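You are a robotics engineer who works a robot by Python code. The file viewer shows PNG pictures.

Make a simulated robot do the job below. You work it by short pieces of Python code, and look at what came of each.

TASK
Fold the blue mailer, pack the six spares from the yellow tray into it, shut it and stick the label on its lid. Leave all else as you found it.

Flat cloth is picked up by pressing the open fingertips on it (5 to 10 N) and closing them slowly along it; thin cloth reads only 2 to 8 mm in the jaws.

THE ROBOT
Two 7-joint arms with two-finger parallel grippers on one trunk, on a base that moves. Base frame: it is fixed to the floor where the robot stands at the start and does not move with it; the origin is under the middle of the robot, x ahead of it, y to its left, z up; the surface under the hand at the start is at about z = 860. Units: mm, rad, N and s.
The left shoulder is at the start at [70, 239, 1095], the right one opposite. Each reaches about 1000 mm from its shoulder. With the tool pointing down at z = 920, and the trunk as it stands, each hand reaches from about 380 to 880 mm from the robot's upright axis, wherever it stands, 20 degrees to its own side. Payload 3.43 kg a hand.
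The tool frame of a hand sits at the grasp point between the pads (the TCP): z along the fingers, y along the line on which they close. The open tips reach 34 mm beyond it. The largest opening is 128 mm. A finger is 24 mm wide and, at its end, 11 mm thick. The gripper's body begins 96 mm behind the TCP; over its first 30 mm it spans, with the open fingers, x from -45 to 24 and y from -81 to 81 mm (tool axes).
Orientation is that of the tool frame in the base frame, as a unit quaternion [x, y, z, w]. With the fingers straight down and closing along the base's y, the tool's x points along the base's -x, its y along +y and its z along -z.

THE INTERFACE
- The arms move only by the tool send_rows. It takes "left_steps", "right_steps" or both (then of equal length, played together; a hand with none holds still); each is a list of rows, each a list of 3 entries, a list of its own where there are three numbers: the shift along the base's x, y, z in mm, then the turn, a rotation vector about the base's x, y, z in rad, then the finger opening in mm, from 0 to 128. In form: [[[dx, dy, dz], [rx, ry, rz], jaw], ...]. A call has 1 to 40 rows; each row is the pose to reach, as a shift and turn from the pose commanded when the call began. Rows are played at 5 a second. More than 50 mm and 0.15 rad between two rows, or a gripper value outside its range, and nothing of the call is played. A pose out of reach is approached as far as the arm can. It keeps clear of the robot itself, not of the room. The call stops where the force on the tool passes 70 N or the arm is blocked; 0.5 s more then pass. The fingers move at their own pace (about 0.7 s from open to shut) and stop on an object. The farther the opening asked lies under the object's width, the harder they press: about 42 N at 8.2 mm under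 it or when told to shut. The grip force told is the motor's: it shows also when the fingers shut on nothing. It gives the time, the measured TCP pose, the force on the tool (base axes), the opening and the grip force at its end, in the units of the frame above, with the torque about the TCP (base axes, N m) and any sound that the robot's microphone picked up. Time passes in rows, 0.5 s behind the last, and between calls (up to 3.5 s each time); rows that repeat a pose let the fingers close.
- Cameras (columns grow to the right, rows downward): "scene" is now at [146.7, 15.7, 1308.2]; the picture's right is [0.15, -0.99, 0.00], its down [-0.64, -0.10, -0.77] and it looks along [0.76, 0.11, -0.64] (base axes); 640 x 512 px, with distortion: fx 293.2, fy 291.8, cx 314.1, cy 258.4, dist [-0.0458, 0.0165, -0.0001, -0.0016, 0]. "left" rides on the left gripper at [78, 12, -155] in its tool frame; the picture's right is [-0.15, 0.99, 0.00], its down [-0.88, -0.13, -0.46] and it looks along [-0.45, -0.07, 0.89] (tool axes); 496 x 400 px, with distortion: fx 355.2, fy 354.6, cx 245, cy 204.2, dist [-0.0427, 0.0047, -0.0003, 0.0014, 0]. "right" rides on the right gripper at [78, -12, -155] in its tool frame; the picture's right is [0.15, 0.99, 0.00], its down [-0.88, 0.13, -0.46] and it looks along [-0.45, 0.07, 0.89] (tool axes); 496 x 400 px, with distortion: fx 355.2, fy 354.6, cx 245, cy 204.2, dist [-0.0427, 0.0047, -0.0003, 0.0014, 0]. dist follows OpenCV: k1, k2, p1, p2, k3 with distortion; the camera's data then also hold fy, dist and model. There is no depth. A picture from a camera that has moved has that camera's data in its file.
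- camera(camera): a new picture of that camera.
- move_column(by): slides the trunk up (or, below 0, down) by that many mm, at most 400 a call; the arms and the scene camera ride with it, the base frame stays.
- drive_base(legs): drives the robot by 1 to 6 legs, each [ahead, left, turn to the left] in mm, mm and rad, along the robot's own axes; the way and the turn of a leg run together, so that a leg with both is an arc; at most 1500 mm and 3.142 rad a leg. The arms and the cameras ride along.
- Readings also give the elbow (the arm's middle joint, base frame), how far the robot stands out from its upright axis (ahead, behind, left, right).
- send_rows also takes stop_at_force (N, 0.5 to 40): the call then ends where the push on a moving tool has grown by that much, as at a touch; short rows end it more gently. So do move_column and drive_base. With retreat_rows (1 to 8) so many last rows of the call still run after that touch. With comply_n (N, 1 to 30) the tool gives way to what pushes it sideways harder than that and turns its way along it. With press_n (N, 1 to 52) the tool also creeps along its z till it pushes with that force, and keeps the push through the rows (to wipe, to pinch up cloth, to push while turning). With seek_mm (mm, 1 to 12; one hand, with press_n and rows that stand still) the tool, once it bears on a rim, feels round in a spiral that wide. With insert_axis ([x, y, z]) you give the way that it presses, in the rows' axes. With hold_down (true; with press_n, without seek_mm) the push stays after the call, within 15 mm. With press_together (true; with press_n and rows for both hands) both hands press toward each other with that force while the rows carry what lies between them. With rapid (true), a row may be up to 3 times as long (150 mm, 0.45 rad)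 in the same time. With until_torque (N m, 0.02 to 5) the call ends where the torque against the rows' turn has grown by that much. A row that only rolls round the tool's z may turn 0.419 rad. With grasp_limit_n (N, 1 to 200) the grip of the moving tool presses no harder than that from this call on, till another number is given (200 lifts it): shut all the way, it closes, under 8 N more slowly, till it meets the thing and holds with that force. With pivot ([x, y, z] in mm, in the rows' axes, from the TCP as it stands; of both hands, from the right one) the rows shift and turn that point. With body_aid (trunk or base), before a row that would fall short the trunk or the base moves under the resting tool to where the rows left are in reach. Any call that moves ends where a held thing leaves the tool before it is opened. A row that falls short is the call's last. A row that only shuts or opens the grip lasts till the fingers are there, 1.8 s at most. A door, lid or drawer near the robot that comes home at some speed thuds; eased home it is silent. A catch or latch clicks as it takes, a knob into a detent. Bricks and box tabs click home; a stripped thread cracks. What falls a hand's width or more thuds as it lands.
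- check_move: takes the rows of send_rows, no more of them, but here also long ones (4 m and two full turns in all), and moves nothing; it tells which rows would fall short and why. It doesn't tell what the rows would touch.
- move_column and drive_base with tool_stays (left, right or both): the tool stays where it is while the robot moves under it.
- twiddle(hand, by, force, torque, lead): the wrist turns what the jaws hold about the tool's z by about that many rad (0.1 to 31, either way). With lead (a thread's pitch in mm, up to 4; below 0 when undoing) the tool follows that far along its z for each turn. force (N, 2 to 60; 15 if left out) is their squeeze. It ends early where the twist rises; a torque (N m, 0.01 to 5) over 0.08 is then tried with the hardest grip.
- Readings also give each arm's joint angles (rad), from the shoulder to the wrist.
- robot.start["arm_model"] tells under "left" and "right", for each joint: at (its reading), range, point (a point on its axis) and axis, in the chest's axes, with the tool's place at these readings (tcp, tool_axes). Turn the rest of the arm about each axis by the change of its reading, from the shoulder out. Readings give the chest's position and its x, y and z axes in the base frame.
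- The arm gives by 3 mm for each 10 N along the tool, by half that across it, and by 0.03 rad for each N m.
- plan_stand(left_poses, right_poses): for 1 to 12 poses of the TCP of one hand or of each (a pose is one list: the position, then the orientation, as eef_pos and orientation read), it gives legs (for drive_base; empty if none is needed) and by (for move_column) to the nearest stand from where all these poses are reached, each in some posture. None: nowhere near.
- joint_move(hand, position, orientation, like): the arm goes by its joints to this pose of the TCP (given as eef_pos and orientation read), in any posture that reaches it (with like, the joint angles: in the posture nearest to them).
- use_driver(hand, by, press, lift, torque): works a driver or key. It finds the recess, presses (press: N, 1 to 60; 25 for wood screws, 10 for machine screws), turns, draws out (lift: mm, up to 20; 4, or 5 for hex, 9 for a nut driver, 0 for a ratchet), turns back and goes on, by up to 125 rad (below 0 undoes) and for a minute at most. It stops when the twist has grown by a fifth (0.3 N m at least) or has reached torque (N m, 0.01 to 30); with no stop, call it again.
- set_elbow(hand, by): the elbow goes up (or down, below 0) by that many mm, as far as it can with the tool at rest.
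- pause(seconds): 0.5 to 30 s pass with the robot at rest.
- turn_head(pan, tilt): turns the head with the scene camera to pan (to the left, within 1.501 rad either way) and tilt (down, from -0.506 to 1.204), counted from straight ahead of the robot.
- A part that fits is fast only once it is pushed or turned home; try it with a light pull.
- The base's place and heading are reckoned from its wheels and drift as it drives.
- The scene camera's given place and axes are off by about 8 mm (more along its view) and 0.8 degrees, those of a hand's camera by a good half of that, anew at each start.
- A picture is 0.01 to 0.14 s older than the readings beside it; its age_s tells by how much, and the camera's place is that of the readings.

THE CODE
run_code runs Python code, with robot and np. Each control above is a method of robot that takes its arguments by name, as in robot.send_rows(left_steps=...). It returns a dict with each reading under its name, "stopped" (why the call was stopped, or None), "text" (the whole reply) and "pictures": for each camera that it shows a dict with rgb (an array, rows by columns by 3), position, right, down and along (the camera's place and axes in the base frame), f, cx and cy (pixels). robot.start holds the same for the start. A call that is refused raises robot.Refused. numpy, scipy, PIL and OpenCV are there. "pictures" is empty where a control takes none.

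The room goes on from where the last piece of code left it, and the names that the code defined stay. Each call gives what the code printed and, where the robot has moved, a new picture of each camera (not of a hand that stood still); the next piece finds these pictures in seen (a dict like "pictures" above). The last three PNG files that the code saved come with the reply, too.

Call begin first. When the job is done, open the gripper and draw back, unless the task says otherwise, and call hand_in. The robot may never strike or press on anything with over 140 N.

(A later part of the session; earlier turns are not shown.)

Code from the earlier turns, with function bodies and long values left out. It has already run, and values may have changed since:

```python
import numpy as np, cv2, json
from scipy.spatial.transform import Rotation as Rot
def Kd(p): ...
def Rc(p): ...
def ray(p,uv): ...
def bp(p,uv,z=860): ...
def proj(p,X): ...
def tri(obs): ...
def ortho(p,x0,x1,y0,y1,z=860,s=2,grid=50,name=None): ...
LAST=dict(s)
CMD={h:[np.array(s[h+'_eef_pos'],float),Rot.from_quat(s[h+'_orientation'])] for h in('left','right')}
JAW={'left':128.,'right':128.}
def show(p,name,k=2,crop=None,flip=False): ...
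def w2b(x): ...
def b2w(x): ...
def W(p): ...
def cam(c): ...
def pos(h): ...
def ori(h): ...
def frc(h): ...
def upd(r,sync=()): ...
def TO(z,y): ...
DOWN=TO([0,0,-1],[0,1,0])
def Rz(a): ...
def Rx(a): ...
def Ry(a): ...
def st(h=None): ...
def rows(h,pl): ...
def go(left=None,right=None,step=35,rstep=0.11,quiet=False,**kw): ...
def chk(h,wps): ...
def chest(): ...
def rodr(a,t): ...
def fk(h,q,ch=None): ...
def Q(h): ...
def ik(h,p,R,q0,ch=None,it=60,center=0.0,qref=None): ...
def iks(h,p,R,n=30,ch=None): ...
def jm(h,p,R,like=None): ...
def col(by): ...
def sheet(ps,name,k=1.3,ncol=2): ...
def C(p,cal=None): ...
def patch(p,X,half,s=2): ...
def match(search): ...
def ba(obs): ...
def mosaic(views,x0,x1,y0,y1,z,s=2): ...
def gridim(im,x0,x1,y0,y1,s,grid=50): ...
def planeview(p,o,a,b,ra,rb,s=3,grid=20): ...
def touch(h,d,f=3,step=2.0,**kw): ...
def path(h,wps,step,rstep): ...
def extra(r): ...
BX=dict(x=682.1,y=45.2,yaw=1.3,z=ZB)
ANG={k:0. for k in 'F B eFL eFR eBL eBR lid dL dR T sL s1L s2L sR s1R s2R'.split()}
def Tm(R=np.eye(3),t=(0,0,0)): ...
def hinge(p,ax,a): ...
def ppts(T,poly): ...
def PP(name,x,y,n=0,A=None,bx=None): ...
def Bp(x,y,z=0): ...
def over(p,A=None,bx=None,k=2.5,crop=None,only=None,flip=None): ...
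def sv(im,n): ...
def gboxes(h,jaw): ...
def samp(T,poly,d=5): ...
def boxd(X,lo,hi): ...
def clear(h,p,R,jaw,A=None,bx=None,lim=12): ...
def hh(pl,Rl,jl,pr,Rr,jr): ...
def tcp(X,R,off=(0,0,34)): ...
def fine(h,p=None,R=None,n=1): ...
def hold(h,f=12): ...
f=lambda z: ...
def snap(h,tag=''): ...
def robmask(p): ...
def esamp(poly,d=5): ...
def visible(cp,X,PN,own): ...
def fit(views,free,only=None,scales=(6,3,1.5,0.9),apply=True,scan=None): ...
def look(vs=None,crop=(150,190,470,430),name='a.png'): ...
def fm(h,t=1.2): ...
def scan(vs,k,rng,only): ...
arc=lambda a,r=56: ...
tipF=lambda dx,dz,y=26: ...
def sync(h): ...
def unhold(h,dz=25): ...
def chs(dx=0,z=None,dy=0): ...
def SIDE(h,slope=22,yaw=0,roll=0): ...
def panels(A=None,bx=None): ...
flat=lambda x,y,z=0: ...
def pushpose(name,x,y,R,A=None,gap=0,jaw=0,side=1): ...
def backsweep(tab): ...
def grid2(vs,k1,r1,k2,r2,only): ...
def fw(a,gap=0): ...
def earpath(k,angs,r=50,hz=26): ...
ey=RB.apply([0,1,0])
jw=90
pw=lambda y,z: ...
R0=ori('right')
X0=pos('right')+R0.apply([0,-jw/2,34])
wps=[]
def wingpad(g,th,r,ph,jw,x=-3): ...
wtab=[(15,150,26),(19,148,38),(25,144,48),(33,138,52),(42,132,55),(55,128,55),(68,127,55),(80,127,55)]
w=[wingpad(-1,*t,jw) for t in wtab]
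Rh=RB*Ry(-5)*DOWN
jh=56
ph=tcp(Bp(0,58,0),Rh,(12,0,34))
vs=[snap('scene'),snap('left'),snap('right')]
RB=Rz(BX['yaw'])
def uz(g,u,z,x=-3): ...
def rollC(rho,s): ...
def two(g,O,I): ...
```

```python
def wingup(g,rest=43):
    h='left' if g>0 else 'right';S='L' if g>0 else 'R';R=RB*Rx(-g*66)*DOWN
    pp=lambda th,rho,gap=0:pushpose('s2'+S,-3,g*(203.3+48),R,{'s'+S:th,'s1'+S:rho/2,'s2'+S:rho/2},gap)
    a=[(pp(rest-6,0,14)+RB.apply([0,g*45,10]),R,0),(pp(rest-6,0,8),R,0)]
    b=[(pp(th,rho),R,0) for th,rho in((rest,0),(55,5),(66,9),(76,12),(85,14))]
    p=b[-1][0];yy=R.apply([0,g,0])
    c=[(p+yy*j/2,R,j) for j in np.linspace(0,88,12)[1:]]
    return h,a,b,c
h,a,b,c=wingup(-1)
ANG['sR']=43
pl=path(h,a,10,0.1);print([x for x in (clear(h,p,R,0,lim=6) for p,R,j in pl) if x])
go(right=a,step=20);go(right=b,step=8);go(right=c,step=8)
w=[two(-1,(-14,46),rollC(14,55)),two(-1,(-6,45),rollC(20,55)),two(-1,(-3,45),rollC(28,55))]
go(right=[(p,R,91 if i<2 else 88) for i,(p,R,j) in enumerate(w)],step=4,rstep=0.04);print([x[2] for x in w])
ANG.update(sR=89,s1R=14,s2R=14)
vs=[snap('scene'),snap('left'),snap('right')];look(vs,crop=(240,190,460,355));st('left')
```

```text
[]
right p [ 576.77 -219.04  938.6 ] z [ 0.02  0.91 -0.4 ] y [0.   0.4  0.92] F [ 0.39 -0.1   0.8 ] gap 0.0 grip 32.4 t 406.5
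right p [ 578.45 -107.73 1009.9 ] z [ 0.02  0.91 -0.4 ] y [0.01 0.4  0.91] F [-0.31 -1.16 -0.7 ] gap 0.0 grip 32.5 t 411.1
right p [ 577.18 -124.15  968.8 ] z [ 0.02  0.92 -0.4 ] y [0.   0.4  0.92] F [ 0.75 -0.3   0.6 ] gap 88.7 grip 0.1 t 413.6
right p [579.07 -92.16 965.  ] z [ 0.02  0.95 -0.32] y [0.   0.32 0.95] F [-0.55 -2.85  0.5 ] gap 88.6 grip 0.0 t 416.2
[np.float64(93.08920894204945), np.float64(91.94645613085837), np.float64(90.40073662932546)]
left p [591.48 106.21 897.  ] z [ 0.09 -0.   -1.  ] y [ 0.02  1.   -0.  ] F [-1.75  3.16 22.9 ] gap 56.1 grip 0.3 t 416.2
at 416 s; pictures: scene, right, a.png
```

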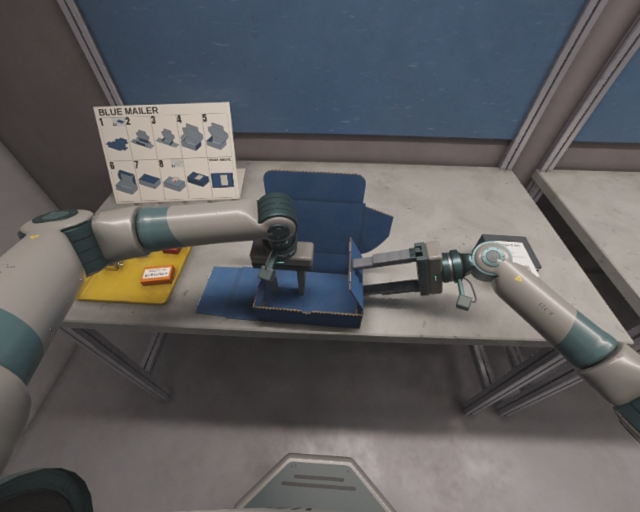

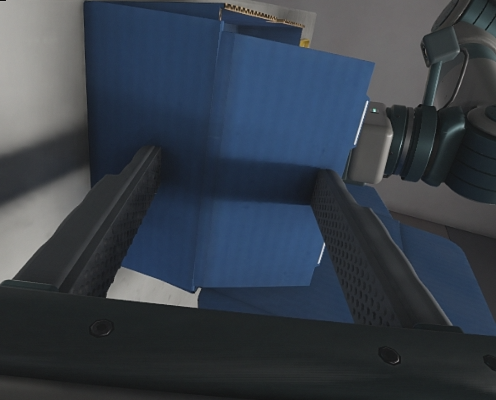

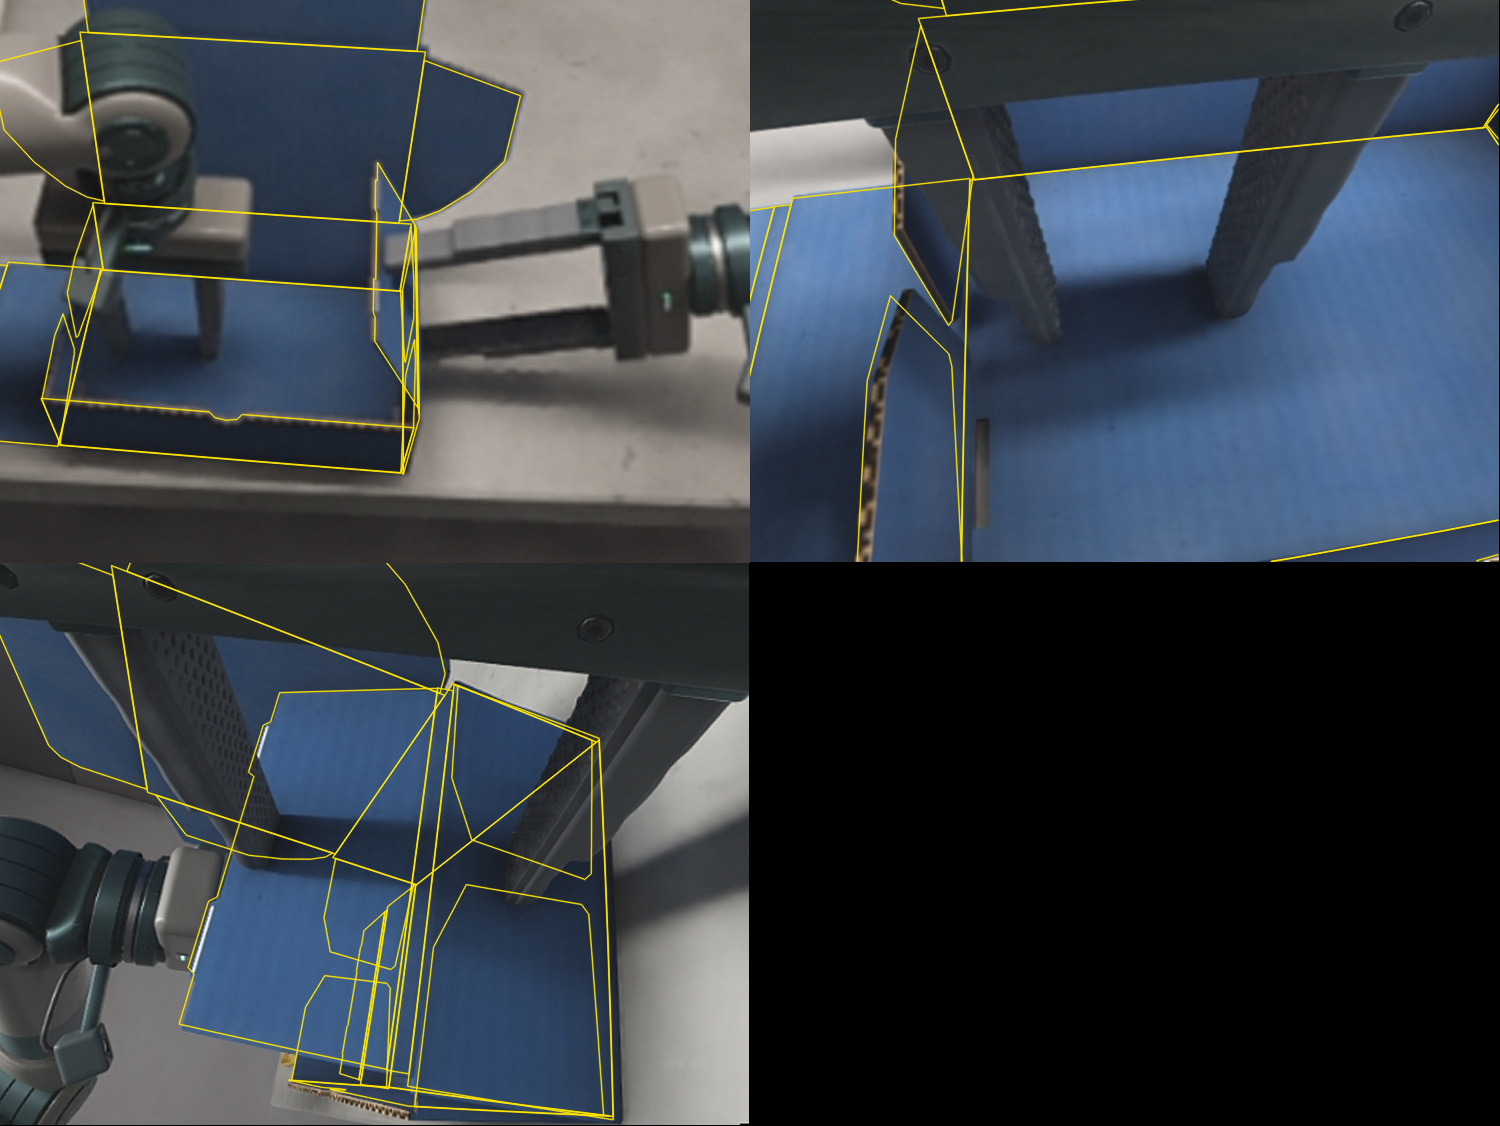

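```python
def rollrows(g,r0,r1,j0,zo=45,uo=-2.5,s=54,d=4):
    out=[];jq=j0
    for rho in np.arange(r0,r1+0.1,d):
        O=np.array([uo,zo]);I=rollC(rho,s);v=I-O;j=np.linalg.norm(v)
        if j<jq-2: jq-=4
        out.append(two(g,O,O+v/j*jq)[:2]+(jq,))
    return out
w=rollrows(-1,32,88,88)
go(right=w,step=8,rstep=0.08)
ANG.update(sR=89.5,s1R=44,s2R=44)
vs=[snap('scene'),snap('left'),snap('right')];look(vs,crop=(240,190,460,355),name='b.png');st('left')
w=rollrows(-1,92,124,JAW['right'])
go(right=w,step=8,rstep=0.08)
ANG.update(s1R=62,s2R=62)
vs=[snap('scene'),snap('left'),snap('right')];look(vs,crop=(240,190,460,355));st('left')
```

```text
right p [580.98 -60.49 957.9 ] z [ 0.01  0.53 -0.85] y [0.02 0.85 0.53] F [ 1.32 -3.97  1.5 ] gap 71.8 grip 0.4 t 419.7
left p [591.48 106.21 897.  ] z [ 0.08 -0.   -1.  ] y [ 0.02  1.   -0.  ] F [-2.77  2.81 23.7 ] gap 55.9 grip 1.3 t 419.7
right p [580.06 -48.76 944.8 ] z [ 0.    0.07 -1.  ] y [0.02 1.   0.07] F [ 0.05 -3.32  4.5 ] gap 56.8 grip 1.5 t 422.0
left p [591.51 106.31 897.  ] z [ 0.09 -0.   -1.  ] y [ 0.02  1.   -0.  ] F [-2.29  2.68 23.7 ] gap 55.9 grip 0.5 t 422.0
at 422 s; pictures: scene, right, b.png, a.png
```

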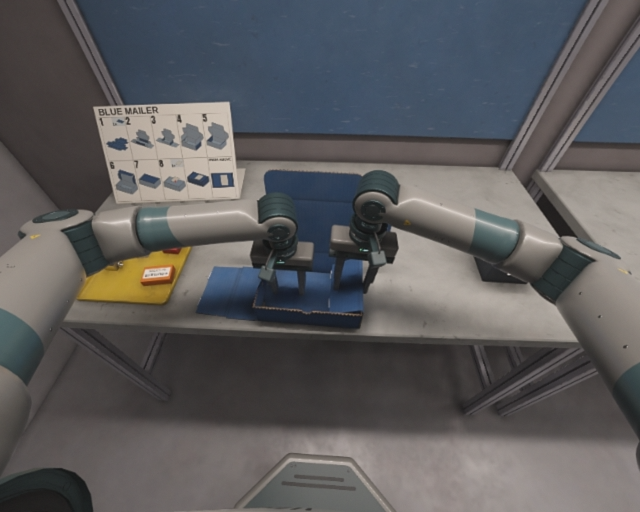

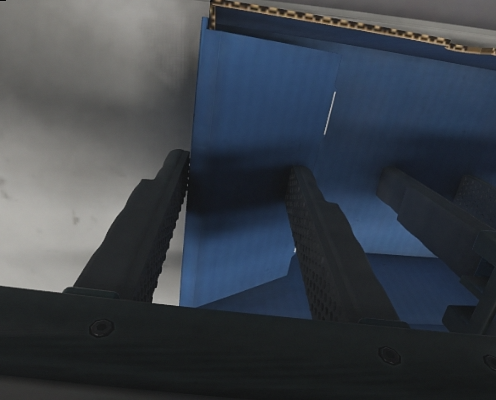

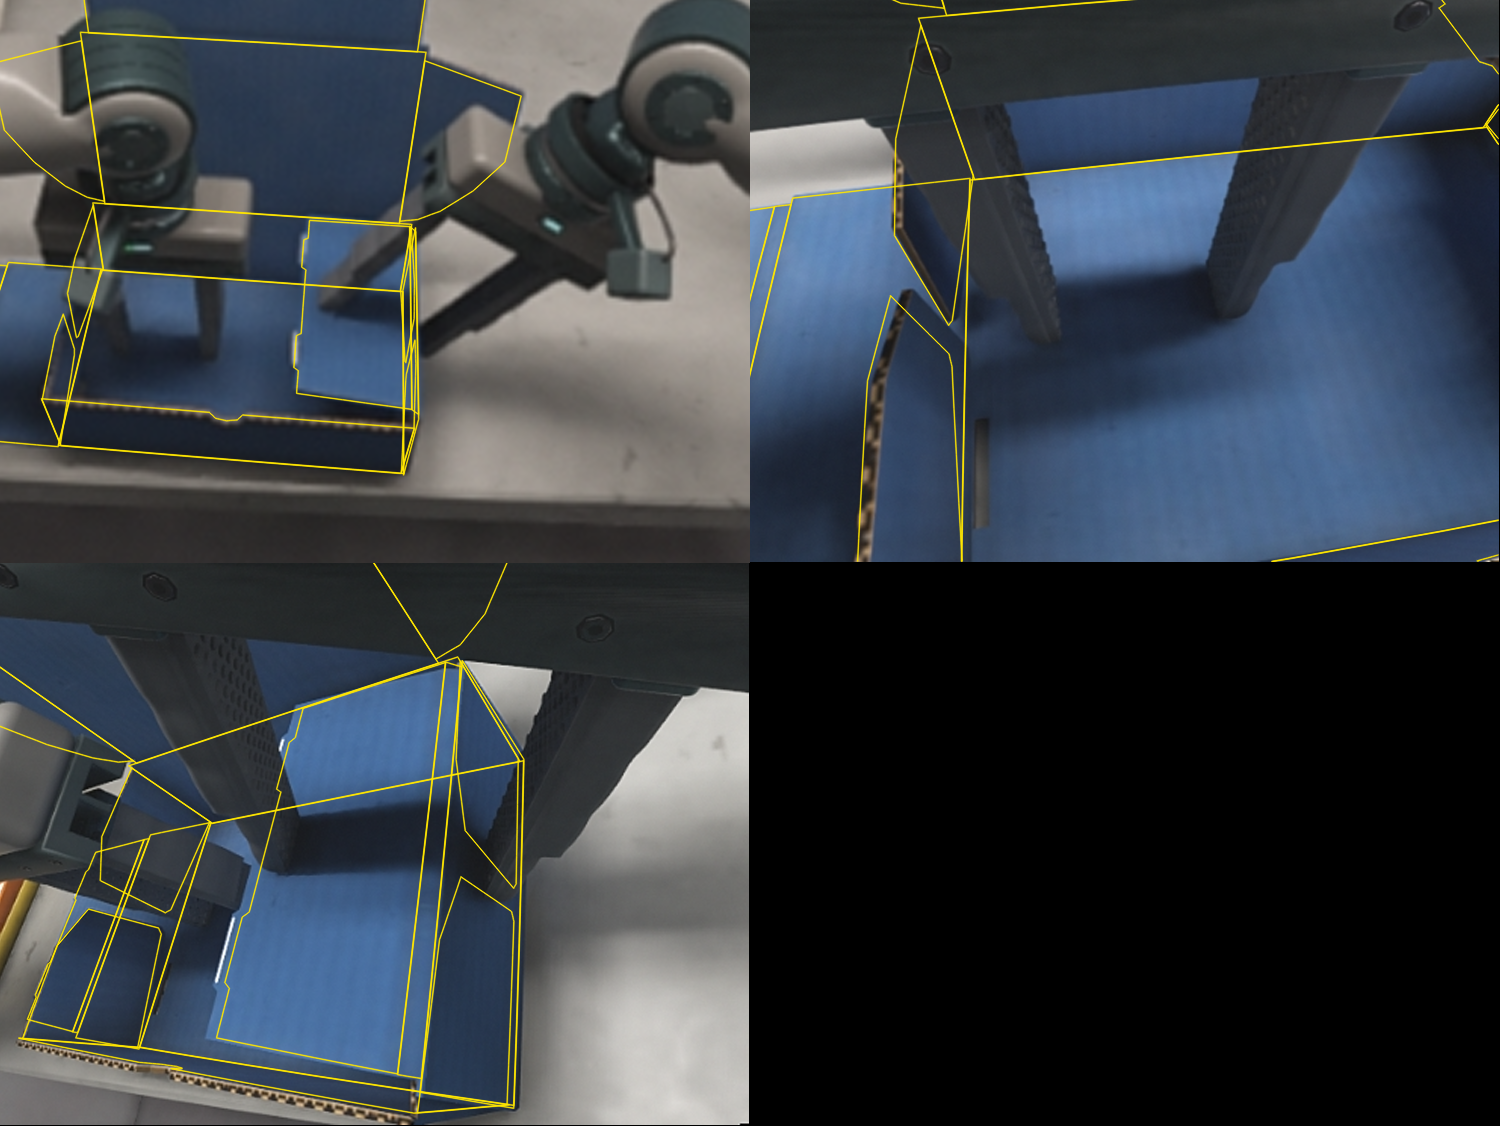

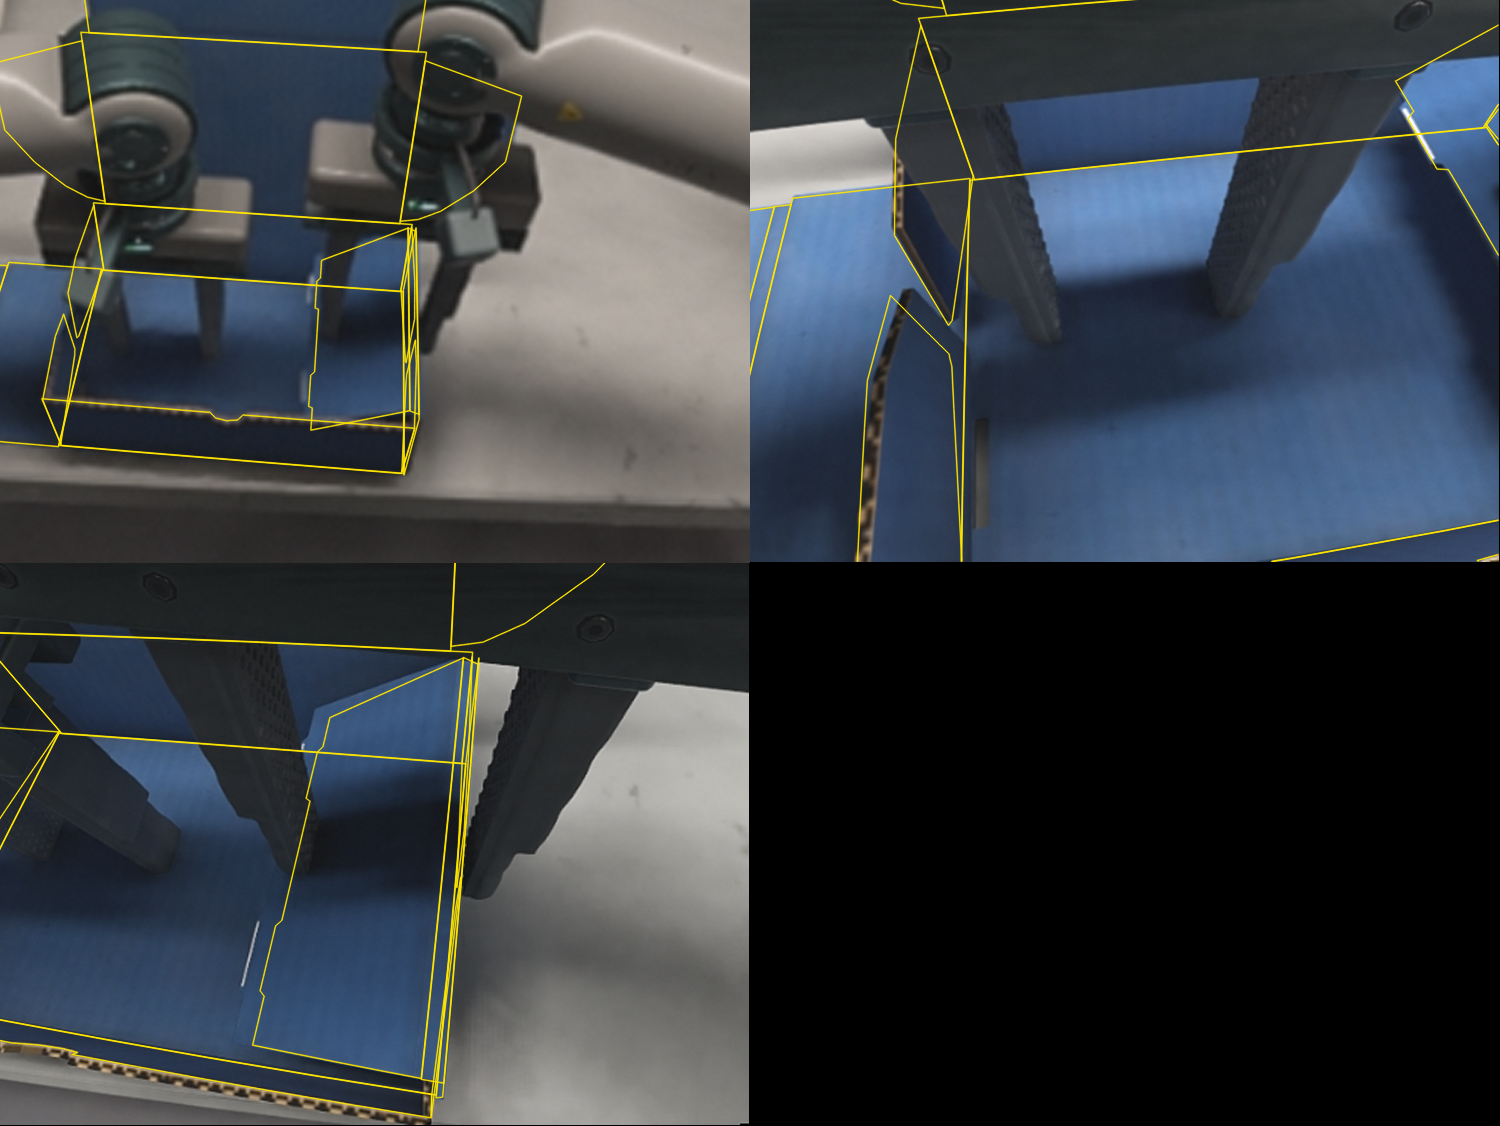

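```python
def closerows(g,tabl,uo=-2.5):
    return [two(g,(uo,z),(uo+j,z))[:2]+(j,2) for j,z in tabl]
go(right=closerows(-1,[(52,45),(48,42),(44,39),(40,36),(36,33),(32,31),(28,29),(24,27),(20,26)]),step=8,rstep=0.05)
ANG.update(s1R=83,s2R=83)
vs=[snap('scene'),snap('left'),snap('right')];look(vs,crop=(240,190,460,355),name='b.png');st('left')
go(right=closerows(-1,[(16,25),(12,24)],-2.2),step=8)
go(right=[(None,None,8,4)])
ANG.update(sR=90,s1R=90,s2R=90)
vs=[snap('scene'),snap('left'),snap('right')];look(vs,crop=(240,190,460,355));st('left')
```

```text
right p [580.29 -63.83 929.5 ] z [ 0.01 -0.   -1.  ] y [ 0.02  1.   -0.  ] F [-0.13 -5.14 11.2 ] gap 20.9 grip 8.9 t 425.7
   off target by 6.2 mm 0.006 rad
left p [591.54 106.4  897.  ] z [ 0.09 -0.   -1.  ] y [ 0.02  1.   -0.  ] F [-1.68  2.62 23.2 ] gap 55.9 grip 0.6 t 425.7
right p [580.78 -65.51 929.1 ] z [ 0.01  0.01 -1.  ] y [0.02 1.   0.01] F [ 1.3  -0.55 15.4 ] gap 17.3 grip 25.8 t 427.0
   off target by 8.2 mm 0.015 rad
right p [581.87 -65.69 929.2 ] z [ 0.01  0.02 -1.  ] y [0.02 1.   0.02] F [ 1.34 -3.15 15.9 ] gap 15.2 grip 42.3 t 428.0
   off target by 8.6 mm 0.024 rad
left p [591.46 106.53 897.  ] z [ 0.09 -0.   -1.  ] y [ 0.02  1.   -0.  ] F [-0.59  2.43 23.5 ] gap 55.9 grip 0.8 t 428.0
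at 428 s; pictures: scene, right, b.png, a.png
```

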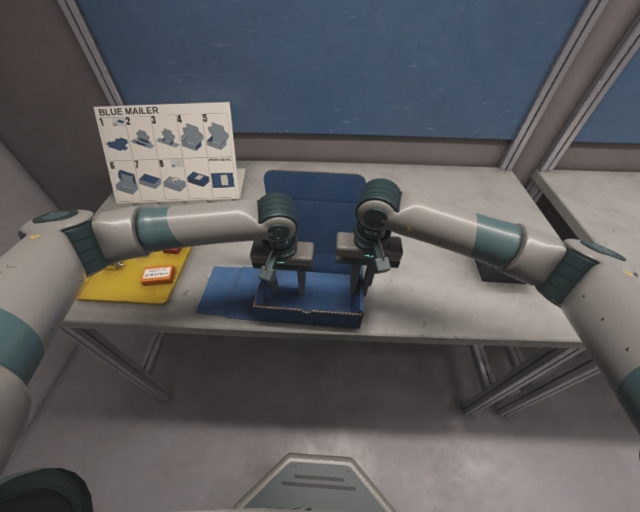

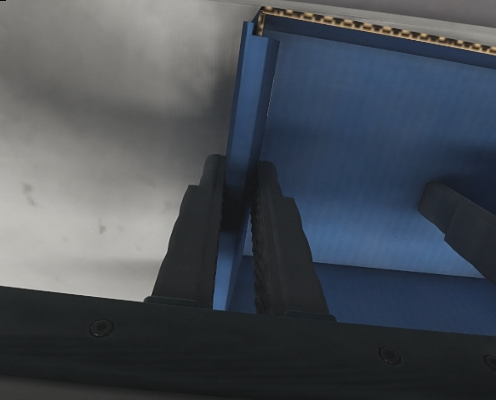

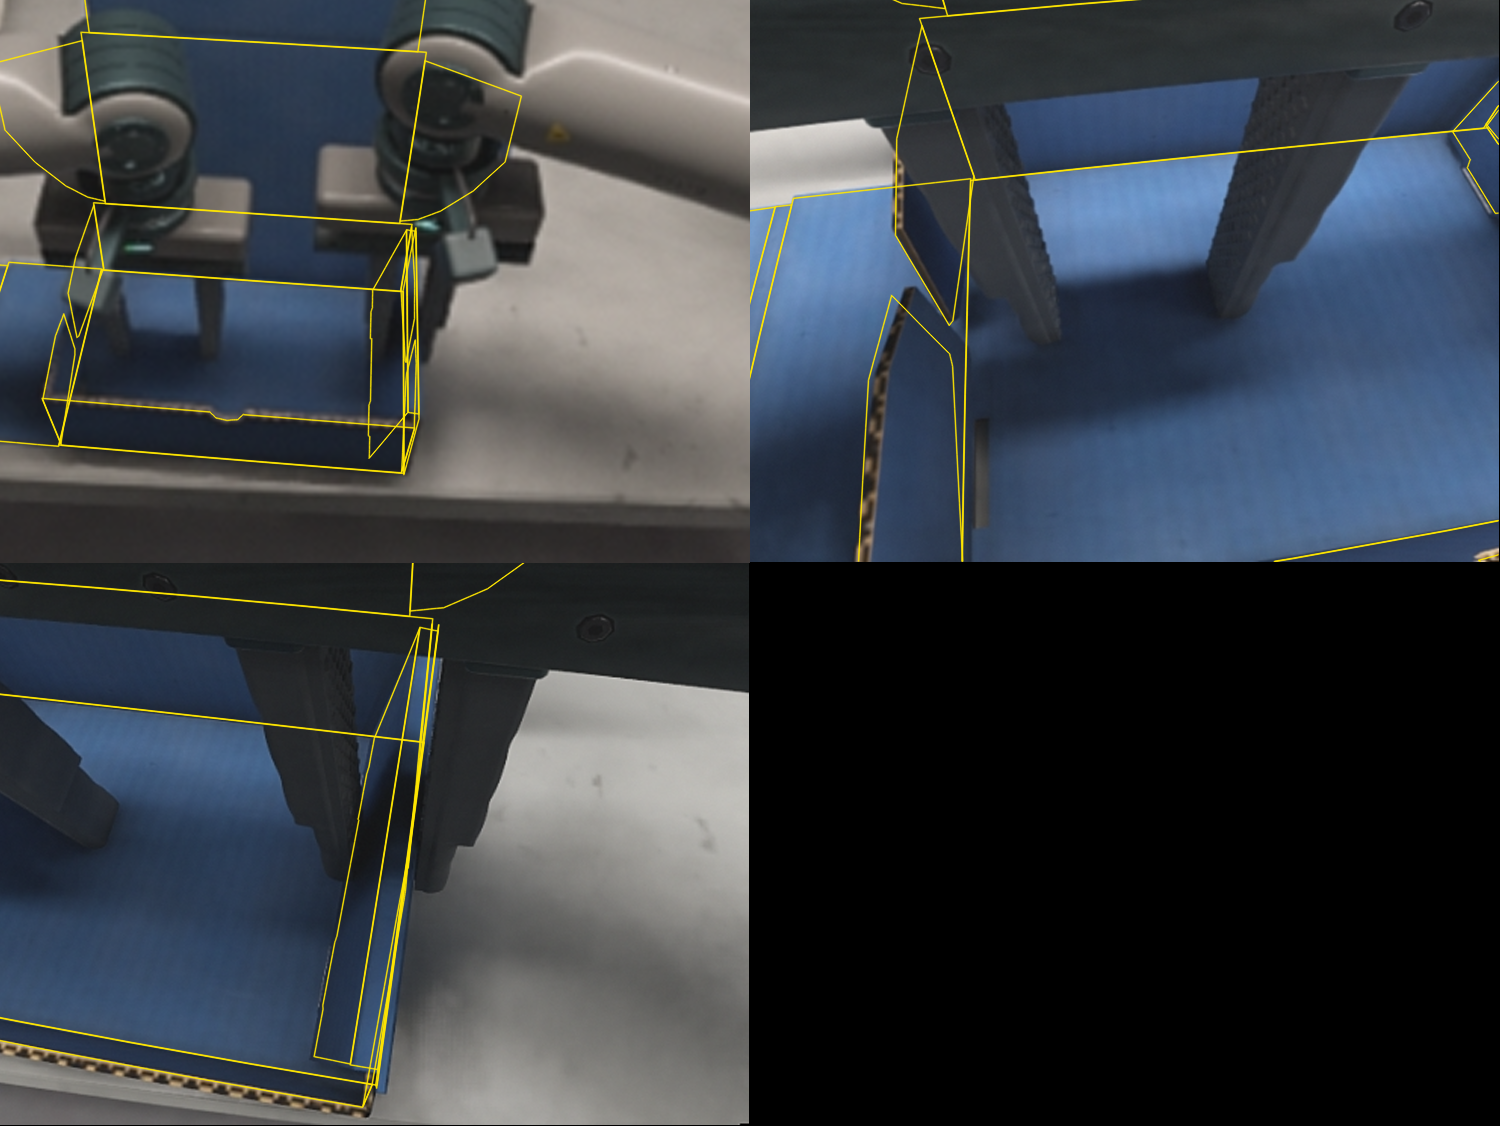

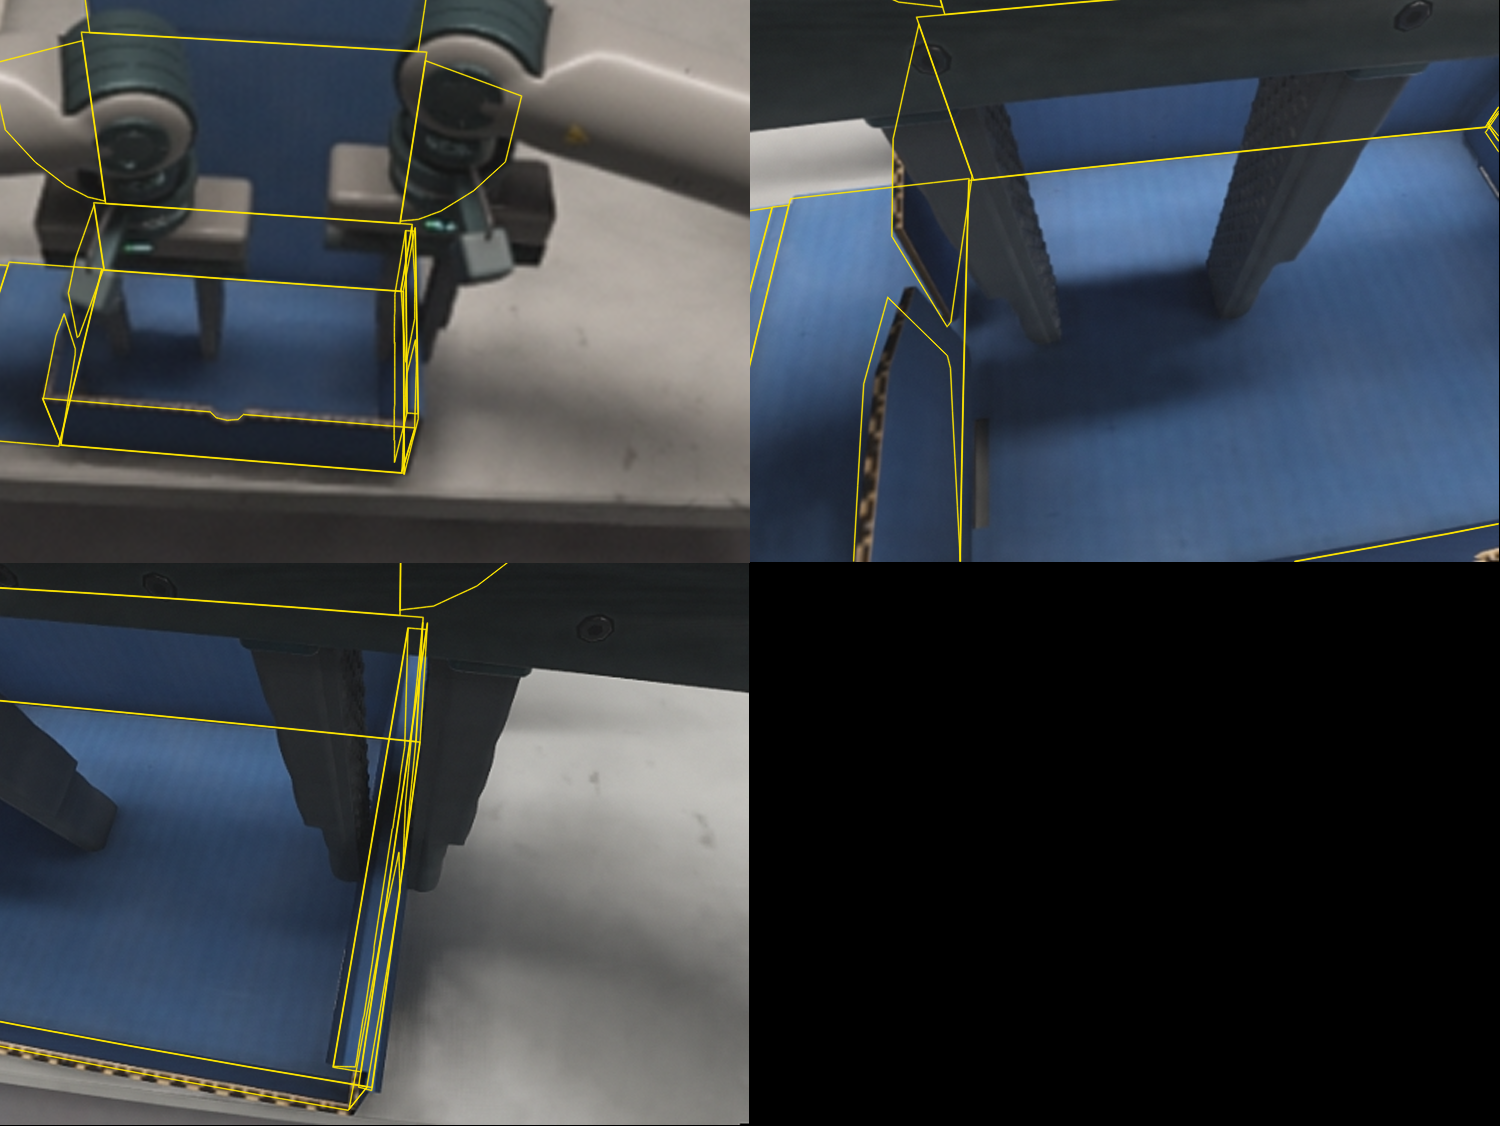

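```python
show(vs[2],'b.png',6,crop=(180,0,340,200),flip=True)
c=CMD['right'][0].copy()
go(right=[(c+[0,1,7.5],None,12,3)],step=3)
print(LAST['right_wrist_torque'])
vs=[snap('scene'),snap('left'),snap('right')]
show(vs[2],'c.png',6,crop=(180,0,340,200),flip=True);show(vs[1],'a.png',8,crop=(0,200,100,320),flip=True)
```

```text
right p [581.87 -65.28 929.1 ] z [ 0.    0.01 -1.  ] y [0.02 1.   0.01] F [ 2.55 -1.71  1.3 ] gap 15.6 grip 18.9 t 428.9
   off target by 3.2 mm 0.014 rad
[0.35, -0.12, -0.02]
at 429 s; pictures: scene, b.png, c.png, a.png
```

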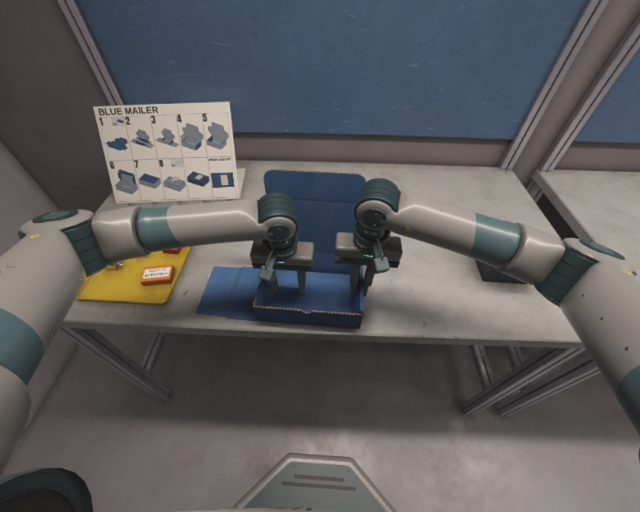

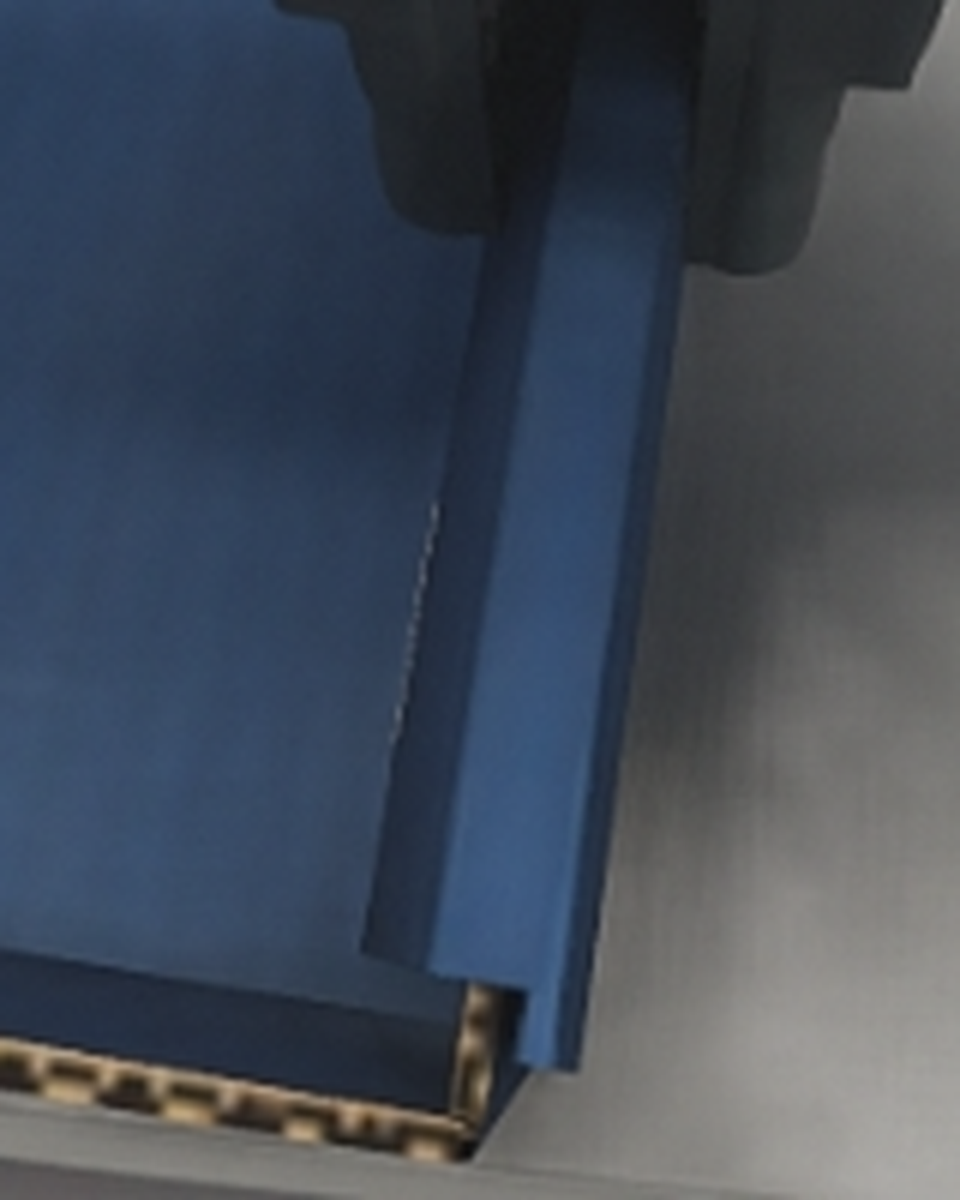

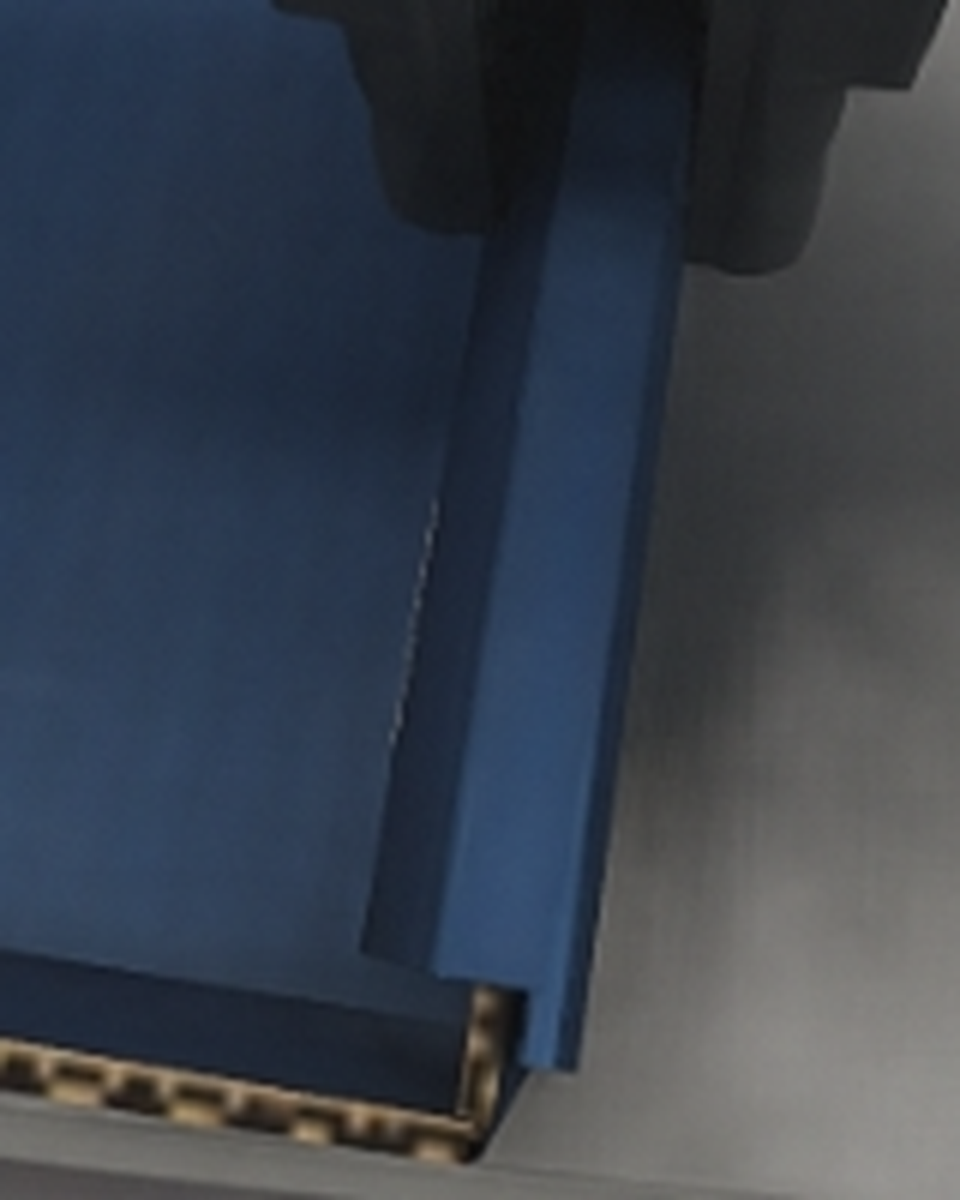

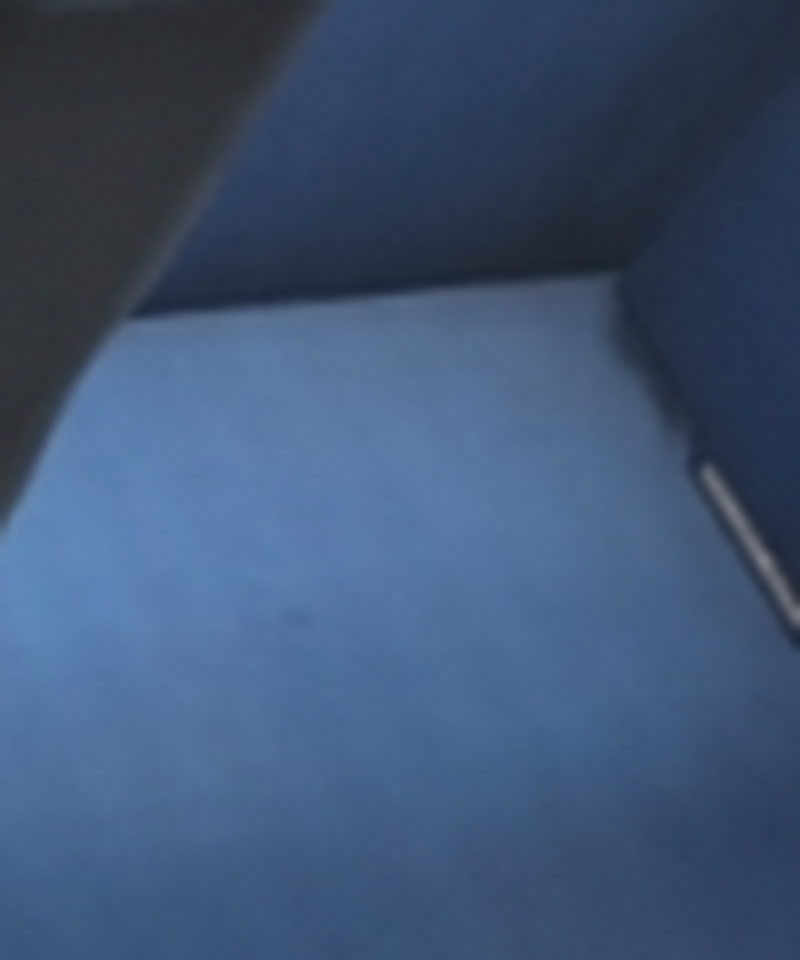

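```python
def tipuz(h,g,sign):
    X=RB.inv().apply(pos(h)+ori(h).apply([0,sign*g*LAST[h+'_finger_gap']/2,34])-Bp(0,0,0));return np.array([120.3-g*X[1],X[2]]).round(1)
print('outer',tipuz('right',-1,1),'inner',tipuz('right',-1,-1))
p,R,j=two(-1,(-5,31),(19,31));go(right=[(p,R,24,3)])
upd(robot.pause(seconds=0.5));print('outer',tipuz('right',-1,1),'inner',tipuz('right',-1,-1))
p,R,j=two(-1,(-5,11),(19,11));go(right=[(p,R,24)],step=5)
print('outer',tipuz('right',-1,1),'inner',tipuz('right',-1,-1))
for ui,z in((15,11.5),(12,12.5),(9,13.5),(7,14)):
    p,R,j=two(-1,(ui-24,z),(ui,z));r=go(right=[(p,R,24,2)],quiet=True)
    print(ui,'inner',tipuz('right',-1,-1),'F',frc('right'),'grip',LAST['right_grip_force'],pos('left'))
vs=[snap('scene'),snap('left'),snap('right')]
show(vs[2],'c.png',6,crop=(180,0,340,200),flip=True);show(vs[1],'a.png',8,crop=(0,200,100,320),flip=True)
```

```text
outer [-0.9 31.6] inner [14.7 31.8]
right p [579.59 -63.74 929.7 ] z [-0.    0.01 -1.  ] y [0.02 1.   0.01] F [-0.05 -0.19  1.5 ] gap 23.9 grip 0.4 t 430.0
outer [-3.7 32.2] inner [20.2 32.4]
right p [580.29 -64.24 910.4 ] z [-0.    0.01 -1.  ] y [0.02 1.   0.01] F [-1.17 -0.52  3.9 ] gap 24.2 grip 2.2 t 431.7
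outer [-4.4 12.9] inner [19.8 13.1]
15 inner [20.4 12.1] F [1.28 6.38 1.1 ] grip 2.8 [591.56 106.5  897.  ]
12 inner [18.2 13.4] F [ 1.68  8.66 -1.  ] grip 3.7 [591.56 106.5  897.  ]
9 inner [15.  13.6] F [ 1.13 10.46 -2.4 ] grip 4.7 [591.56 106.09 897.  ]
7 inner [14.1 14.3] F [-1.15 10.86 -1.  ] grip 5.4 [591.57 105.77 897.  ]
at 434 s; pictures: scene, right, c.png, a.png
```

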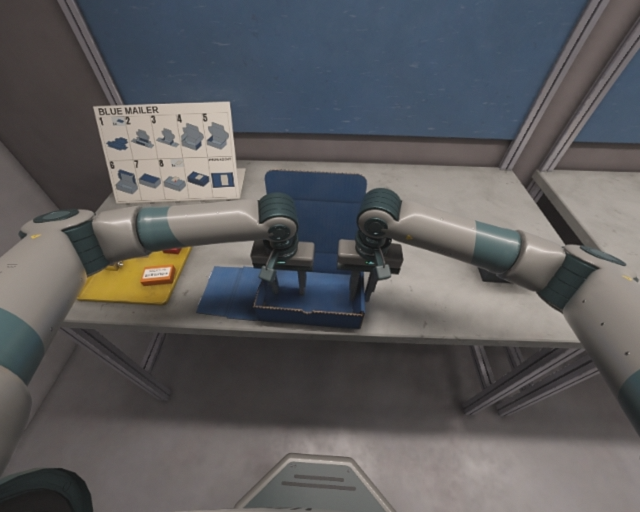

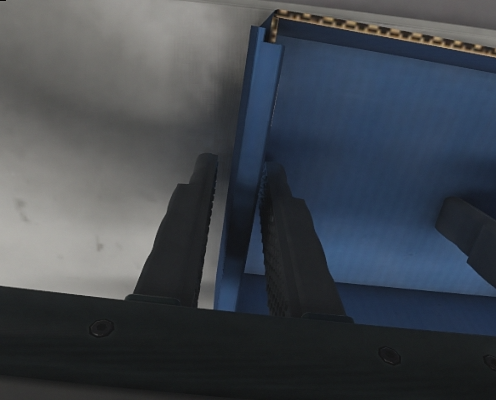

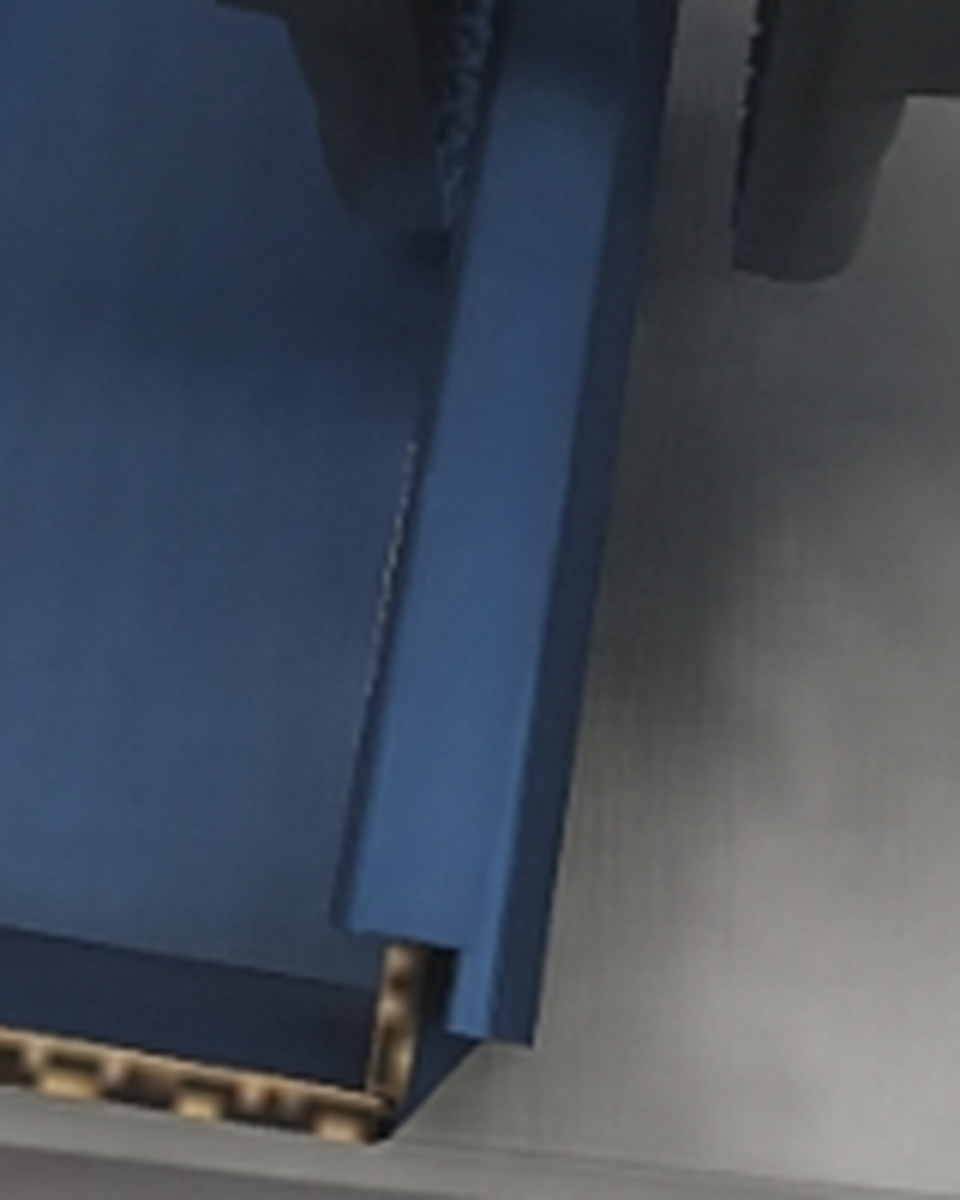

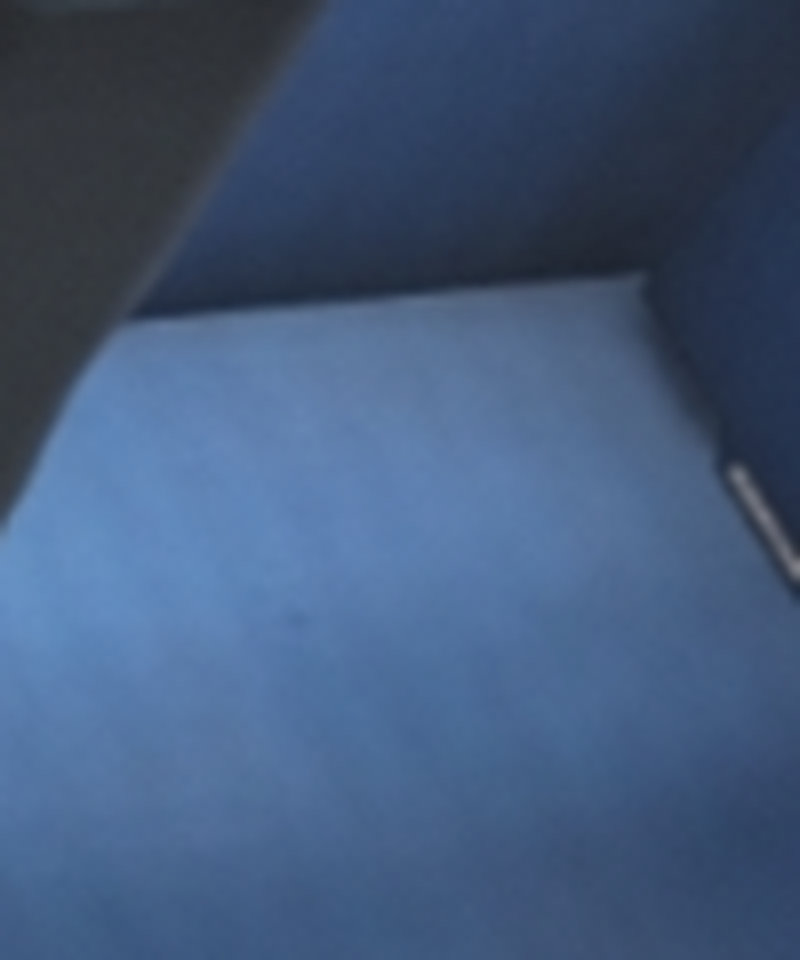

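```python
for ui,z in((5,14.5),(3,15),(1,15),(-1,15),(-3,15)):
    p,R,j=two(-1,(ui-24,z),(ui,z));r=go(right=[(p,R,24,2)],quiet=True)
    print(ui,'inner',tipuz('right',-1,-1),'F',frc('right'),'grip',LAST['right_grip_force'],pos('left'))
    if extra(r) or abs(frc('right')[1])>18 or tipuz('right',-1,-1)[0]<7.5: break
vs=[snap('scene'),snap('left'),snap('right')]
show(vs[2],'c.png',6,crop=(180,0,340,200),flip=True);show(vs[1],'a.png',8,crop=(0,200,100,320),flip=True)
```

```text
5 inner [11.4 13.6] F [-0.28 10.22 -2.8 ] grip 5.0 [591.9  105.06 897.9 ]
3 inner [ 9.3 13.4] F [ 0.28  8.83 -4.9 ] grip 4.4 [592.05 104.82 897.9 ]
1 inner [ 7.9 14.7] F [ 1.48  9.85 -4.6 ] grip 4.9 [592.05 104.82 897.9 ]
-1 inner [ 6.3 14. ] F [ 0.46  9.5  -3.3 ] grip 4.7 [592.05 104.82 897.9 ]
at 437 s; pictures: scene, right, c.png, a.png
```

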